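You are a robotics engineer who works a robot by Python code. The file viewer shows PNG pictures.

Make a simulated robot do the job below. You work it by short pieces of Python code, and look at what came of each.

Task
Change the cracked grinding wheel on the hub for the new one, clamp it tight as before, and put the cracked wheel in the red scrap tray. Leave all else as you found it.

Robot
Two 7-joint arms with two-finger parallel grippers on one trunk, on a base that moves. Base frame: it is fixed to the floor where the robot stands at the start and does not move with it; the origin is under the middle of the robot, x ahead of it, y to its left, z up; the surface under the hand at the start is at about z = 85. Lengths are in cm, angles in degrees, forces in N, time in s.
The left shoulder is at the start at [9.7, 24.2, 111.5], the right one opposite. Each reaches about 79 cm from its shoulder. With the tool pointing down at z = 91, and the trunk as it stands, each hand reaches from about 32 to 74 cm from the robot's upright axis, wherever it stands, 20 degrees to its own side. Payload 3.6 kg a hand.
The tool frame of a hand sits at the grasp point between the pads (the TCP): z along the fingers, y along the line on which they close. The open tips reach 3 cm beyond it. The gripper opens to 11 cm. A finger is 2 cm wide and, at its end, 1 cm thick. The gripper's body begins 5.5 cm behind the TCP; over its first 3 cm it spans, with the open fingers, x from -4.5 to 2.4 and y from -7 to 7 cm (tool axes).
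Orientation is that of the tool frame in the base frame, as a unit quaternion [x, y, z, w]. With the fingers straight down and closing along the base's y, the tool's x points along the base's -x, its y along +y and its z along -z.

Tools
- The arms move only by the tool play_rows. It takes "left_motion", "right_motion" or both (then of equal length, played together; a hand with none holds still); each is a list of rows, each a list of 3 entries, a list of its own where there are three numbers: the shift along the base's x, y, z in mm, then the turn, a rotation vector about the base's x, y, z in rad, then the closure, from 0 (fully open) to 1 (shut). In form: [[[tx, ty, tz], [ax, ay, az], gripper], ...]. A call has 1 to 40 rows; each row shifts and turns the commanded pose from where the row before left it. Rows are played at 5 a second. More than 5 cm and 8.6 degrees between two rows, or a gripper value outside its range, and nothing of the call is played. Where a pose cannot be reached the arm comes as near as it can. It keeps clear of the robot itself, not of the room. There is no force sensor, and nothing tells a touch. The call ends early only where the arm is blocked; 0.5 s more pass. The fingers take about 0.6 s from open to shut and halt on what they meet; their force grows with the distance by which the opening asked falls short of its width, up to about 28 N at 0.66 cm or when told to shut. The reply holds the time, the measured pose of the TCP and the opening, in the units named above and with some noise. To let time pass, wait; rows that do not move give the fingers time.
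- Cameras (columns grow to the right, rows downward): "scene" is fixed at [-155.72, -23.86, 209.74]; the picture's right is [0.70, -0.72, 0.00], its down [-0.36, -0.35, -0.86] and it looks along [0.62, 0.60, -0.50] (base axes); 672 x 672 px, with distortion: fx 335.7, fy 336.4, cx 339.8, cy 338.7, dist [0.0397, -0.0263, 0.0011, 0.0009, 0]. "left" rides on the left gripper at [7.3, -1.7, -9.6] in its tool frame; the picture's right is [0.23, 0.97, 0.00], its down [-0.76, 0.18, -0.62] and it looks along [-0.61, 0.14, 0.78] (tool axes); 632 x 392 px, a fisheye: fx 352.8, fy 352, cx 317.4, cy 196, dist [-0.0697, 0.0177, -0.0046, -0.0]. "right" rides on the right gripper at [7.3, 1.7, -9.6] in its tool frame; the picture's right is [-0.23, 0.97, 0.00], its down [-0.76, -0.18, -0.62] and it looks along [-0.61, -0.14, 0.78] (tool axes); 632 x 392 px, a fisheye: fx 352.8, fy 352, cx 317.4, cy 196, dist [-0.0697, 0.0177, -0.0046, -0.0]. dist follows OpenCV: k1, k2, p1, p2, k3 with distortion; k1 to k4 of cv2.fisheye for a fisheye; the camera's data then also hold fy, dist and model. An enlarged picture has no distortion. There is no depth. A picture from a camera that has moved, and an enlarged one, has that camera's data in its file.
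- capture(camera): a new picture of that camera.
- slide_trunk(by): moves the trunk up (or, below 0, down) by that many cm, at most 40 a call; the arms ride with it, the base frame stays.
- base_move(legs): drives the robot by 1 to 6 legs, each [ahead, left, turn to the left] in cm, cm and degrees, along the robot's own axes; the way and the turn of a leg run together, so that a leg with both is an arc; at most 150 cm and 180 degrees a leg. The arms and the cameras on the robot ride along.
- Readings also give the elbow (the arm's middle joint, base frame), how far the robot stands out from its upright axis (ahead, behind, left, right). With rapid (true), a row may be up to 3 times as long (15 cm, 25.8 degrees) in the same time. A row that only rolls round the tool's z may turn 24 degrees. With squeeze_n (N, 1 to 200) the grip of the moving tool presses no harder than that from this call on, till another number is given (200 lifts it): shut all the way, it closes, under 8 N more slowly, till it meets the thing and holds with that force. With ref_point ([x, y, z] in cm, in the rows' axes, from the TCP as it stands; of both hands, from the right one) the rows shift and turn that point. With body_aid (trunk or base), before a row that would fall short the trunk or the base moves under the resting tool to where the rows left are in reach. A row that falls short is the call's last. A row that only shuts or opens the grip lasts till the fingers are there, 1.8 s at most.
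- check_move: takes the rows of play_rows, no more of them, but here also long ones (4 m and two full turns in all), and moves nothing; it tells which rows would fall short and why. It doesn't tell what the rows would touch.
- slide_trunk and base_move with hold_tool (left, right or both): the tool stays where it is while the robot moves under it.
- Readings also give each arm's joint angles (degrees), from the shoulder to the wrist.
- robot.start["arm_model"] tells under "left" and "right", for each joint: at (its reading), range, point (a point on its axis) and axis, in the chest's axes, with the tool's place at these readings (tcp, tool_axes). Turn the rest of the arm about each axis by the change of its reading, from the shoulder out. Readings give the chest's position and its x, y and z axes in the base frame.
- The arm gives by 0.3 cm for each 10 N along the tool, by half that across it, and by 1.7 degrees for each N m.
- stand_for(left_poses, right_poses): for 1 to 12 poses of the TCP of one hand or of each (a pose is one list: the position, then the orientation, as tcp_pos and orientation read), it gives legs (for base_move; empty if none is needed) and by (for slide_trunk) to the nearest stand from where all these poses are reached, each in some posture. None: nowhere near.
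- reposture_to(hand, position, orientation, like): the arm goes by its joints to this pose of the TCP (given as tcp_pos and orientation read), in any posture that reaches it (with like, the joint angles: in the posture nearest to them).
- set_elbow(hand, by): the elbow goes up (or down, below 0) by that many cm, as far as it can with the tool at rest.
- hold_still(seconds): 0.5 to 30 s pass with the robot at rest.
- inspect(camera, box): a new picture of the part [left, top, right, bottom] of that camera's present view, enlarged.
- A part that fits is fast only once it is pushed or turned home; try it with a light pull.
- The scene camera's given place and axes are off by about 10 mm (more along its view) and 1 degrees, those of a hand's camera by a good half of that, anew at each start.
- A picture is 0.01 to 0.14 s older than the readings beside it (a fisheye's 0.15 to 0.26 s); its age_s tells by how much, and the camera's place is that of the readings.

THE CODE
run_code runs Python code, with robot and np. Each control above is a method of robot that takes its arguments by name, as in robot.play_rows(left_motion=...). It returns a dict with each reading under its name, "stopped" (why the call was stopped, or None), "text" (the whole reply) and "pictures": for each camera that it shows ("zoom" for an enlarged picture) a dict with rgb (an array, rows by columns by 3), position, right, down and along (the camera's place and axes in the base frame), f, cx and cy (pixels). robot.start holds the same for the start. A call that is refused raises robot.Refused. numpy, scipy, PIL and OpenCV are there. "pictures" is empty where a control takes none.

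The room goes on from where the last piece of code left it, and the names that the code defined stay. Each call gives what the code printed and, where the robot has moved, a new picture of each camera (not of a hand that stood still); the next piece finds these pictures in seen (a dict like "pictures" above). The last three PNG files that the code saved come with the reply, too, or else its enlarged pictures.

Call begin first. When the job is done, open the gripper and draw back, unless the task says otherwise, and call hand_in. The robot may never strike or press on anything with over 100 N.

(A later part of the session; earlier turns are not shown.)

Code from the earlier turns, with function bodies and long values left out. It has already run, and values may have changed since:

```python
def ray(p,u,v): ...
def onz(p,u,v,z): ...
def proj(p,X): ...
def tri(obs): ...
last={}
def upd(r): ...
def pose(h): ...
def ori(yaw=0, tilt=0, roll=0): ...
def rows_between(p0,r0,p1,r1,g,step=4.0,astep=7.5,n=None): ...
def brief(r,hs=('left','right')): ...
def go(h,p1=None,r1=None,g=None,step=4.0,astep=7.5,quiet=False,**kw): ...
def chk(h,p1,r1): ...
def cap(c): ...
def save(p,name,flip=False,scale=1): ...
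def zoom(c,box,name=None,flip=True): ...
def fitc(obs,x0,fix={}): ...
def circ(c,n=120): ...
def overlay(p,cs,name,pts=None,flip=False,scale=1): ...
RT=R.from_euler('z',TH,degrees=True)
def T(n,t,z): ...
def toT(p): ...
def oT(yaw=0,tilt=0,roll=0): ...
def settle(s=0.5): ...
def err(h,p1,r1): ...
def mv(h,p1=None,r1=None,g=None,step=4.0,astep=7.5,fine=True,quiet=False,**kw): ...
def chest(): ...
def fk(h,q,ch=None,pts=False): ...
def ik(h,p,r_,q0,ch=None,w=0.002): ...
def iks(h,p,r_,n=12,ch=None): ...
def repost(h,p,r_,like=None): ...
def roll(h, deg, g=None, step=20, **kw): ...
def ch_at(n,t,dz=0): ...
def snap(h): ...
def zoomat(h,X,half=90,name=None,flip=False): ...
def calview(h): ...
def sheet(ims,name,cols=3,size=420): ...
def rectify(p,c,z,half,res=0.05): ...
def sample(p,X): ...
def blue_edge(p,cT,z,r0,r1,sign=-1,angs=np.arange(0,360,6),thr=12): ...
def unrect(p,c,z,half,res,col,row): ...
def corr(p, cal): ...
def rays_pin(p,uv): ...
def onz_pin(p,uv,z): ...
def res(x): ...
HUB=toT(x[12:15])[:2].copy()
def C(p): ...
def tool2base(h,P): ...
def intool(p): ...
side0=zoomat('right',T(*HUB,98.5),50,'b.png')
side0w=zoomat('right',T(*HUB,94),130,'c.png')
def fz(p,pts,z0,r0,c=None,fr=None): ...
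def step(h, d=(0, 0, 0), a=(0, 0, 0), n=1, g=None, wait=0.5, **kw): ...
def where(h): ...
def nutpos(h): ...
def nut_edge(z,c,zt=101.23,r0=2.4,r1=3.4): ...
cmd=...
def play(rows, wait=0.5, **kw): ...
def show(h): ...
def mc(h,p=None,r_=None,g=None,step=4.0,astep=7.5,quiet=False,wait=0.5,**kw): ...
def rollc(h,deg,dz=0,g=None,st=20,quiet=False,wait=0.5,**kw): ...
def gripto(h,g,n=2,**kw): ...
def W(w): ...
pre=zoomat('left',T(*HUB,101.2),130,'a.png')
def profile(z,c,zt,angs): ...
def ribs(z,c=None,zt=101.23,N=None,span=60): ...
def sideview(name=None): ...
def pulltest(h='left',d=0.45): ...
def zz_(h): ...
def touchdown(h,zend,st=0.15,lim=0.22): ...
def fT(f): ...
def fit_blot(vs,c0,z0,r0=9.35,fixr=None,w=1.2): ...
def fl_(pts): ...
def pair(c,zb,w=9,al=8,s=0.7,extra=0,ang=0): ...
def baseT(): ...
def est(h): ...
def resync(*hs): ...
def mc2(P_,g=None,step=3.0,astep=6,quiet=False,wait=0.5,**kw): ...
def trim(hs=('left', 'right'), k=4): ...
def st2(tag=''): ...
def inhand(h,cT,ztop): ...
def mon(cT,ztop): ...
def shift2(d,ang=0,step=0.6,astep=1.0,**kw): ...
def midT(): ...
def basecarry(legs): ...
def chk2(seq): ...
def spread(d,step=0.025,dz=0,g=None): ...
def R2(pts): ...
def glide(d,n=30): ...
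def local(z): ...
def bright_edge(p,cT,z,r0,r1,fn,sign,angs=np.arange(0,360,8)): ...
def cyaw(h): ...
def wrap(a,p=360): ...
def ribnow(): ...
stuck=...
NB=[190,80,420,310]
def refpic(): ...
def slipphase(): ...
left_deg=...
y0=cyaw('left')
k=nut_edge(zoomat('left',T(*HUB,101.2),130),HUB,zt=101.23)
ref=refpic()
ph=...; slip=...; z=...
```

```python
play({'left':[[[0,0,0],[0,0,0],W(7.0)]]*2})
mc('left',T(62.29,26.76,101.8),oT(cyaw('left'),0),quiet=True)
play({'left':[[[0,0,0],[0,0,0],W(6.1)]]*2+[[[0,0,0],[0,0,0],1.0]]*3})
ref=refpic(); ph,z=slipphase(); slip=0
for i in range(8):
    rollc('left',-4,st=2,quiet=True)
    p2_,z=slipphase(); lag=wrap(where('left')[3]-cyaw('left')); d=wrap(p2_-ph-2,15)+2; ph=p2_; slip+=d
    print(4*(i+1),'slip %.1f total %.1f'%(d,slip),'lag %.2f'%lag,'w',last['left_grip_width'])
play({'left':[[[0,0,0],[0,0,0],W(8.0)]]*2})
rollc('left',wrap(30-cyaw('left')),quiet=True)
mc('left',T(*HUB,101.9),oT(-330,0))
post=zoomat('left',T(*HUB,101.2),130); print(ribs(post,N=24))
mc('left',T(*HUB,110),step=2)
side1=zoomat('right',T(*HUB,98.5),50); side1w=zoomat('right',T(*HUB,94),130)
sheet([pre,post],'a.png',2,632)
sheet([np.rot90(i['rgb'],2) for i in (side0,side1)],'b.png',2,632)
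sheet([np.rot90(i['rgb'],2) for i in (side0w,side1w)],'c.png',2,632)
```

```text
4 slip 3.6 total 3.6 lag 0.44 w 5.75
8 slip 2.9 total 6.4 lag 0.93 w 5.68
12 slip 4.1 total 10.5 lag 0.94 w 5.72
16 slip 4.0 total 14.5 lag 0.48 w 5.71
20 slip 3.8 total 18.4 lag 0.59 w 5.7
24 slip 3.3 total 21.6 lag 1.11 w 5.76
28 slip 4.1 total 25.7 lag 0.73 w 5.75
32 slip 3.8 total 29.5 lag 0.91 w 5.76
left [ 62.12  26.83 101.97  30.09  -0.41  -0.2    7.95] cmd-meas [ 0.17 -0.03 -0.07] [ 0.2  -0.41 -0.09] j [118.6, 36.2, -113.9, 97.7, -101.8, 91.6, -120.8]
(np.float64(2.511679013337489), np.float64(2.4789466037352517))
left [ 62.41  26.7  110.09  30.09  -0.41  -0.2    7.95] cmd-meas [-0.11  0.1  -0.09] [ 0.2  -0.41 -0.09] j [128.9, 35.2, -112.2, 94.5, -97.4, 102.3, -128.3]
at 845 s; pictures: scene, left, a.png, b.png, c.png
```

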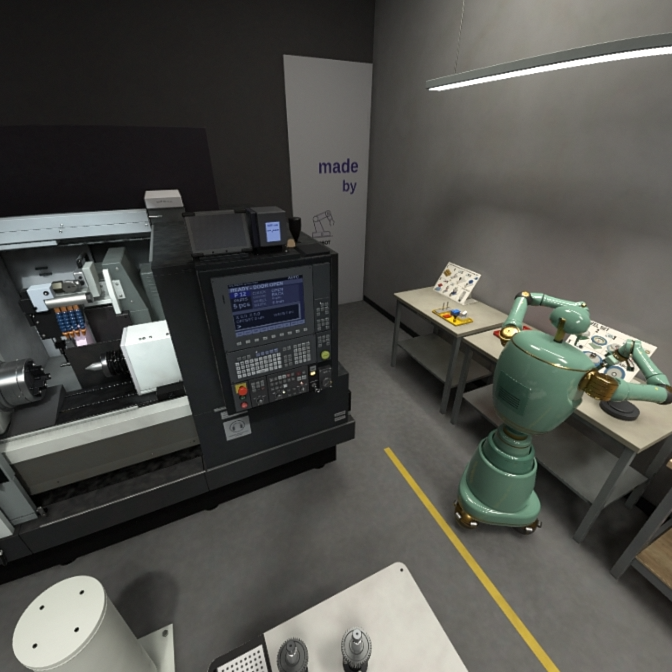

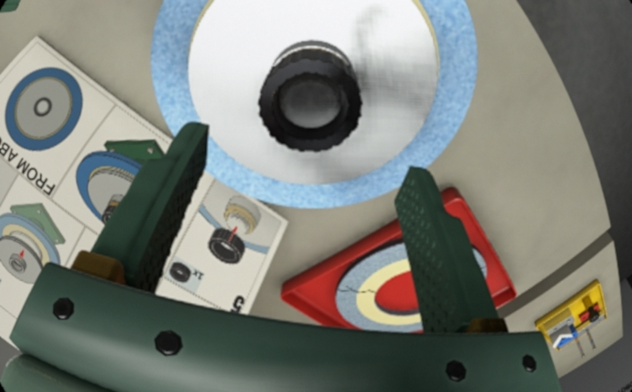

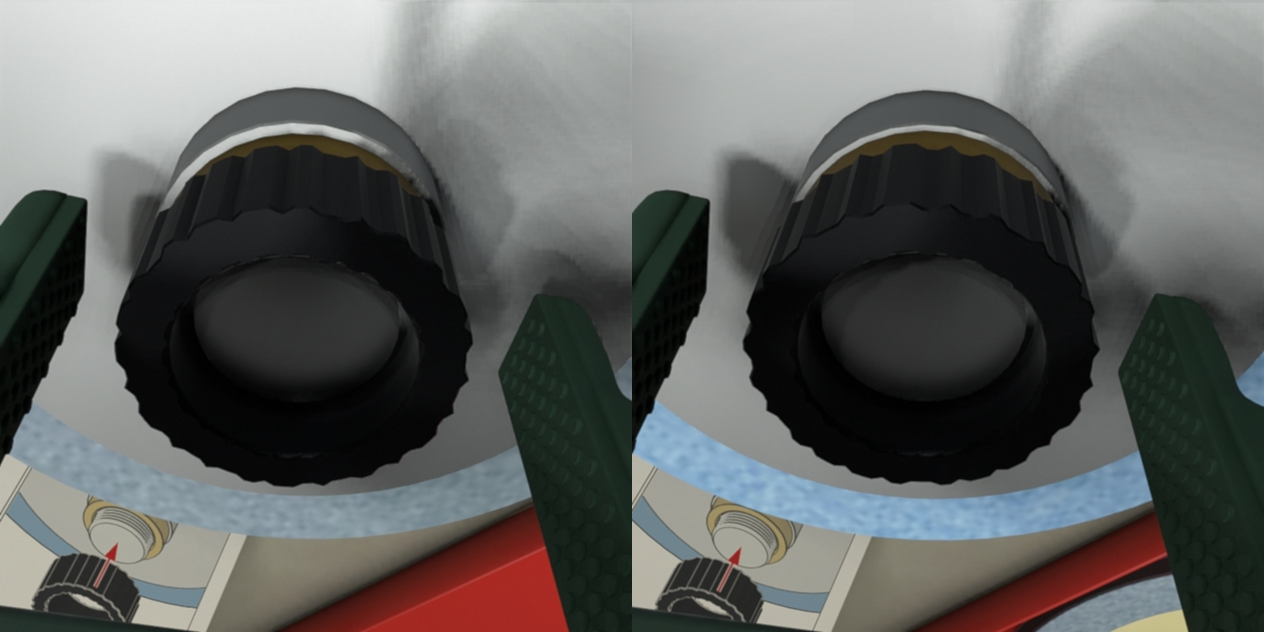

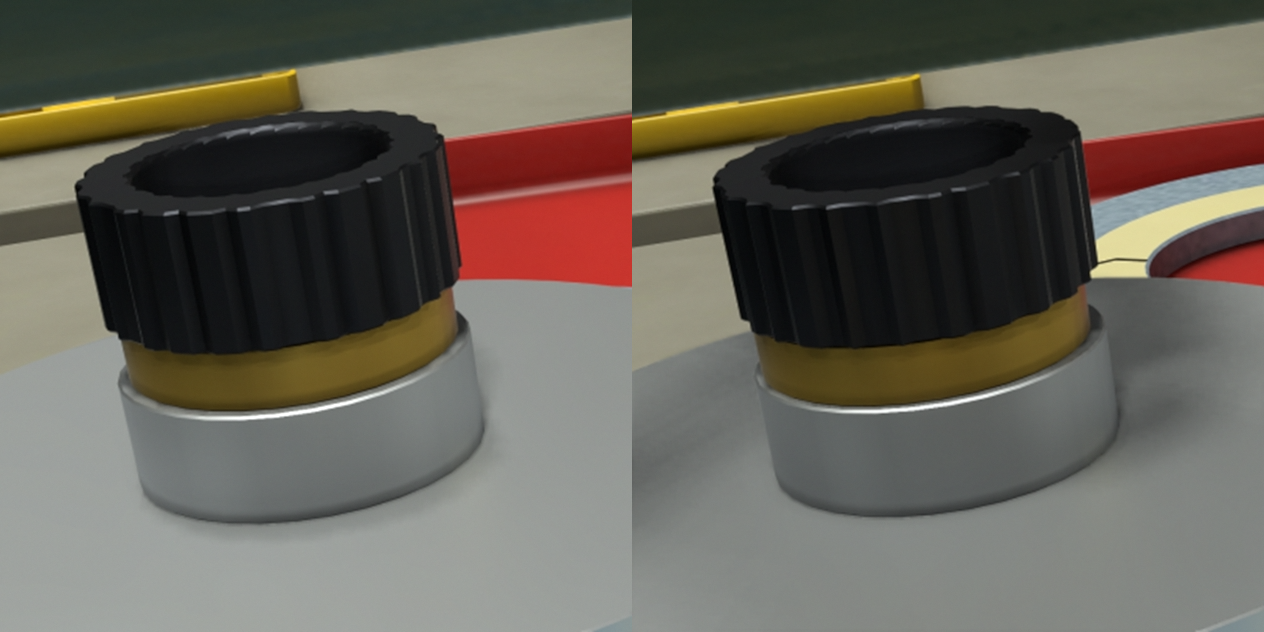

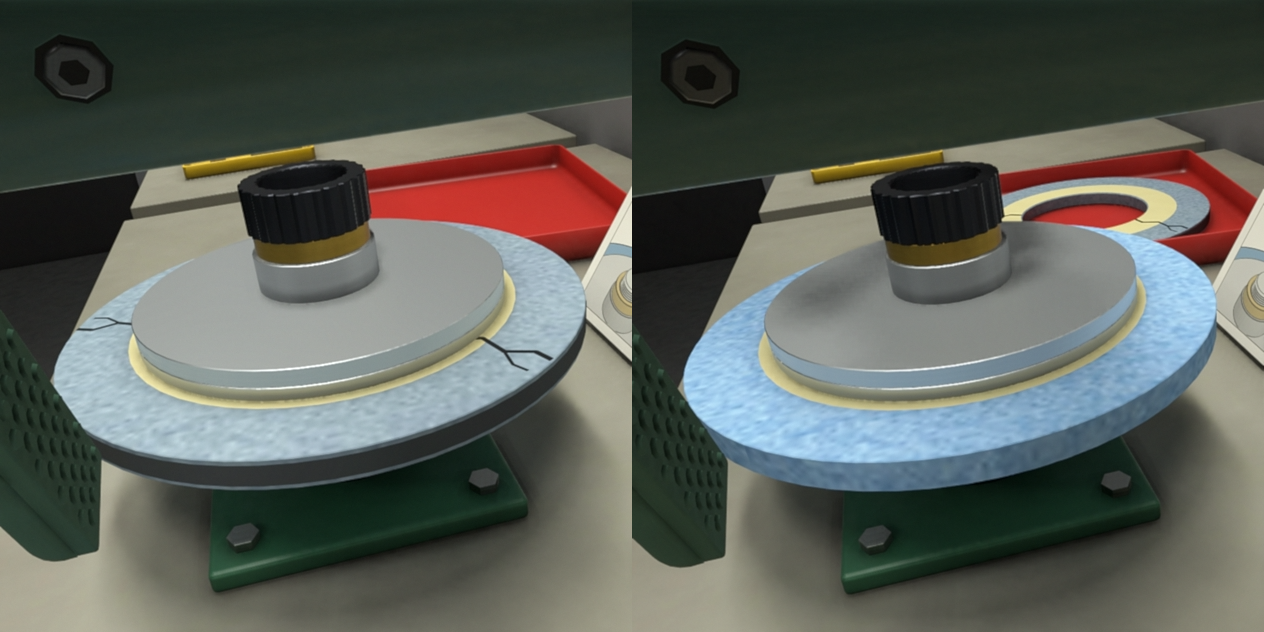

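```python
rollc('left',240,g=0,quiet=True)
mc2({'left':(T(50,42,116),oT(-50,0)),'right':(T(50,-8,114),oT(-290,0))},g=0)
settle(2)
r=robot.inspect(camera='scene',box=[460,290,672,440])
save(r['pictures']['zoom'],'a.png')
```

```text
left [ 49.87  41.87 116.04 -50.08  -0.02   0.36  10.95] cmd-meas [ 0.13  0.13 -0.04] [-0.36 -0.02  0.08] j [135.8, 69.8, -99.6, 117.3, -117.8, 135.7, 128.8]
right [ 50.16  -8.06 113.89  69.93  -0.16  -0.49  11.  ] cmd-meas [-0.16  0.06  0.11] [ 0.49 -0.16  0.07] j [109.7, 41.9, -73.1, 119.3, -121.5, 136.4, 140.2]
at 853 s; pictures: scene, right, left, a.png
```

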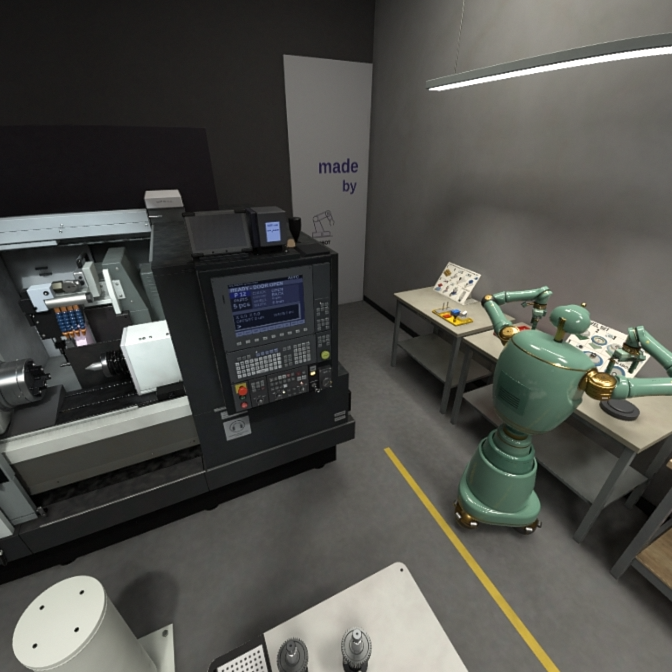

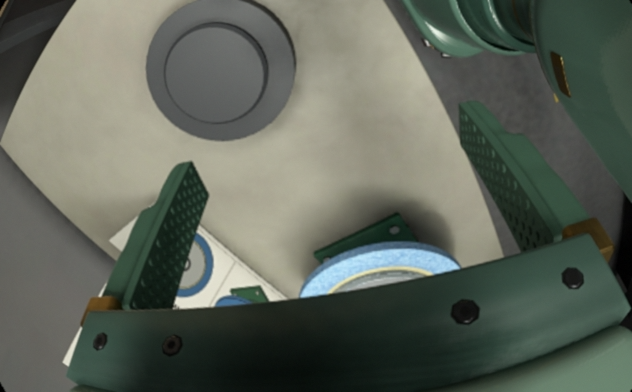

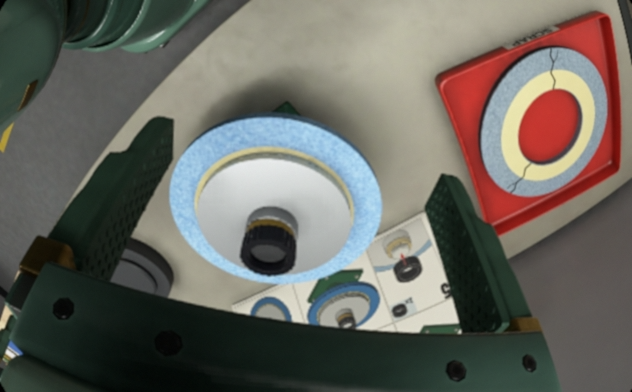

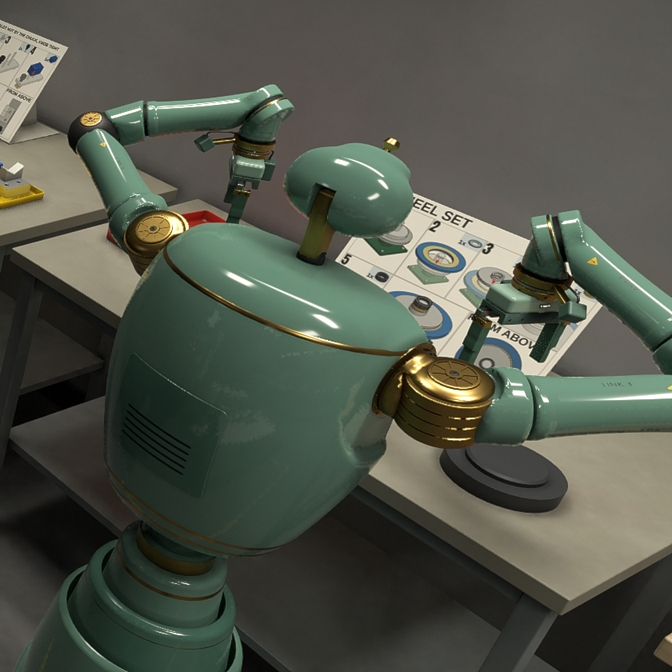

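Request:
hand_in()

```text
Handed in.
```

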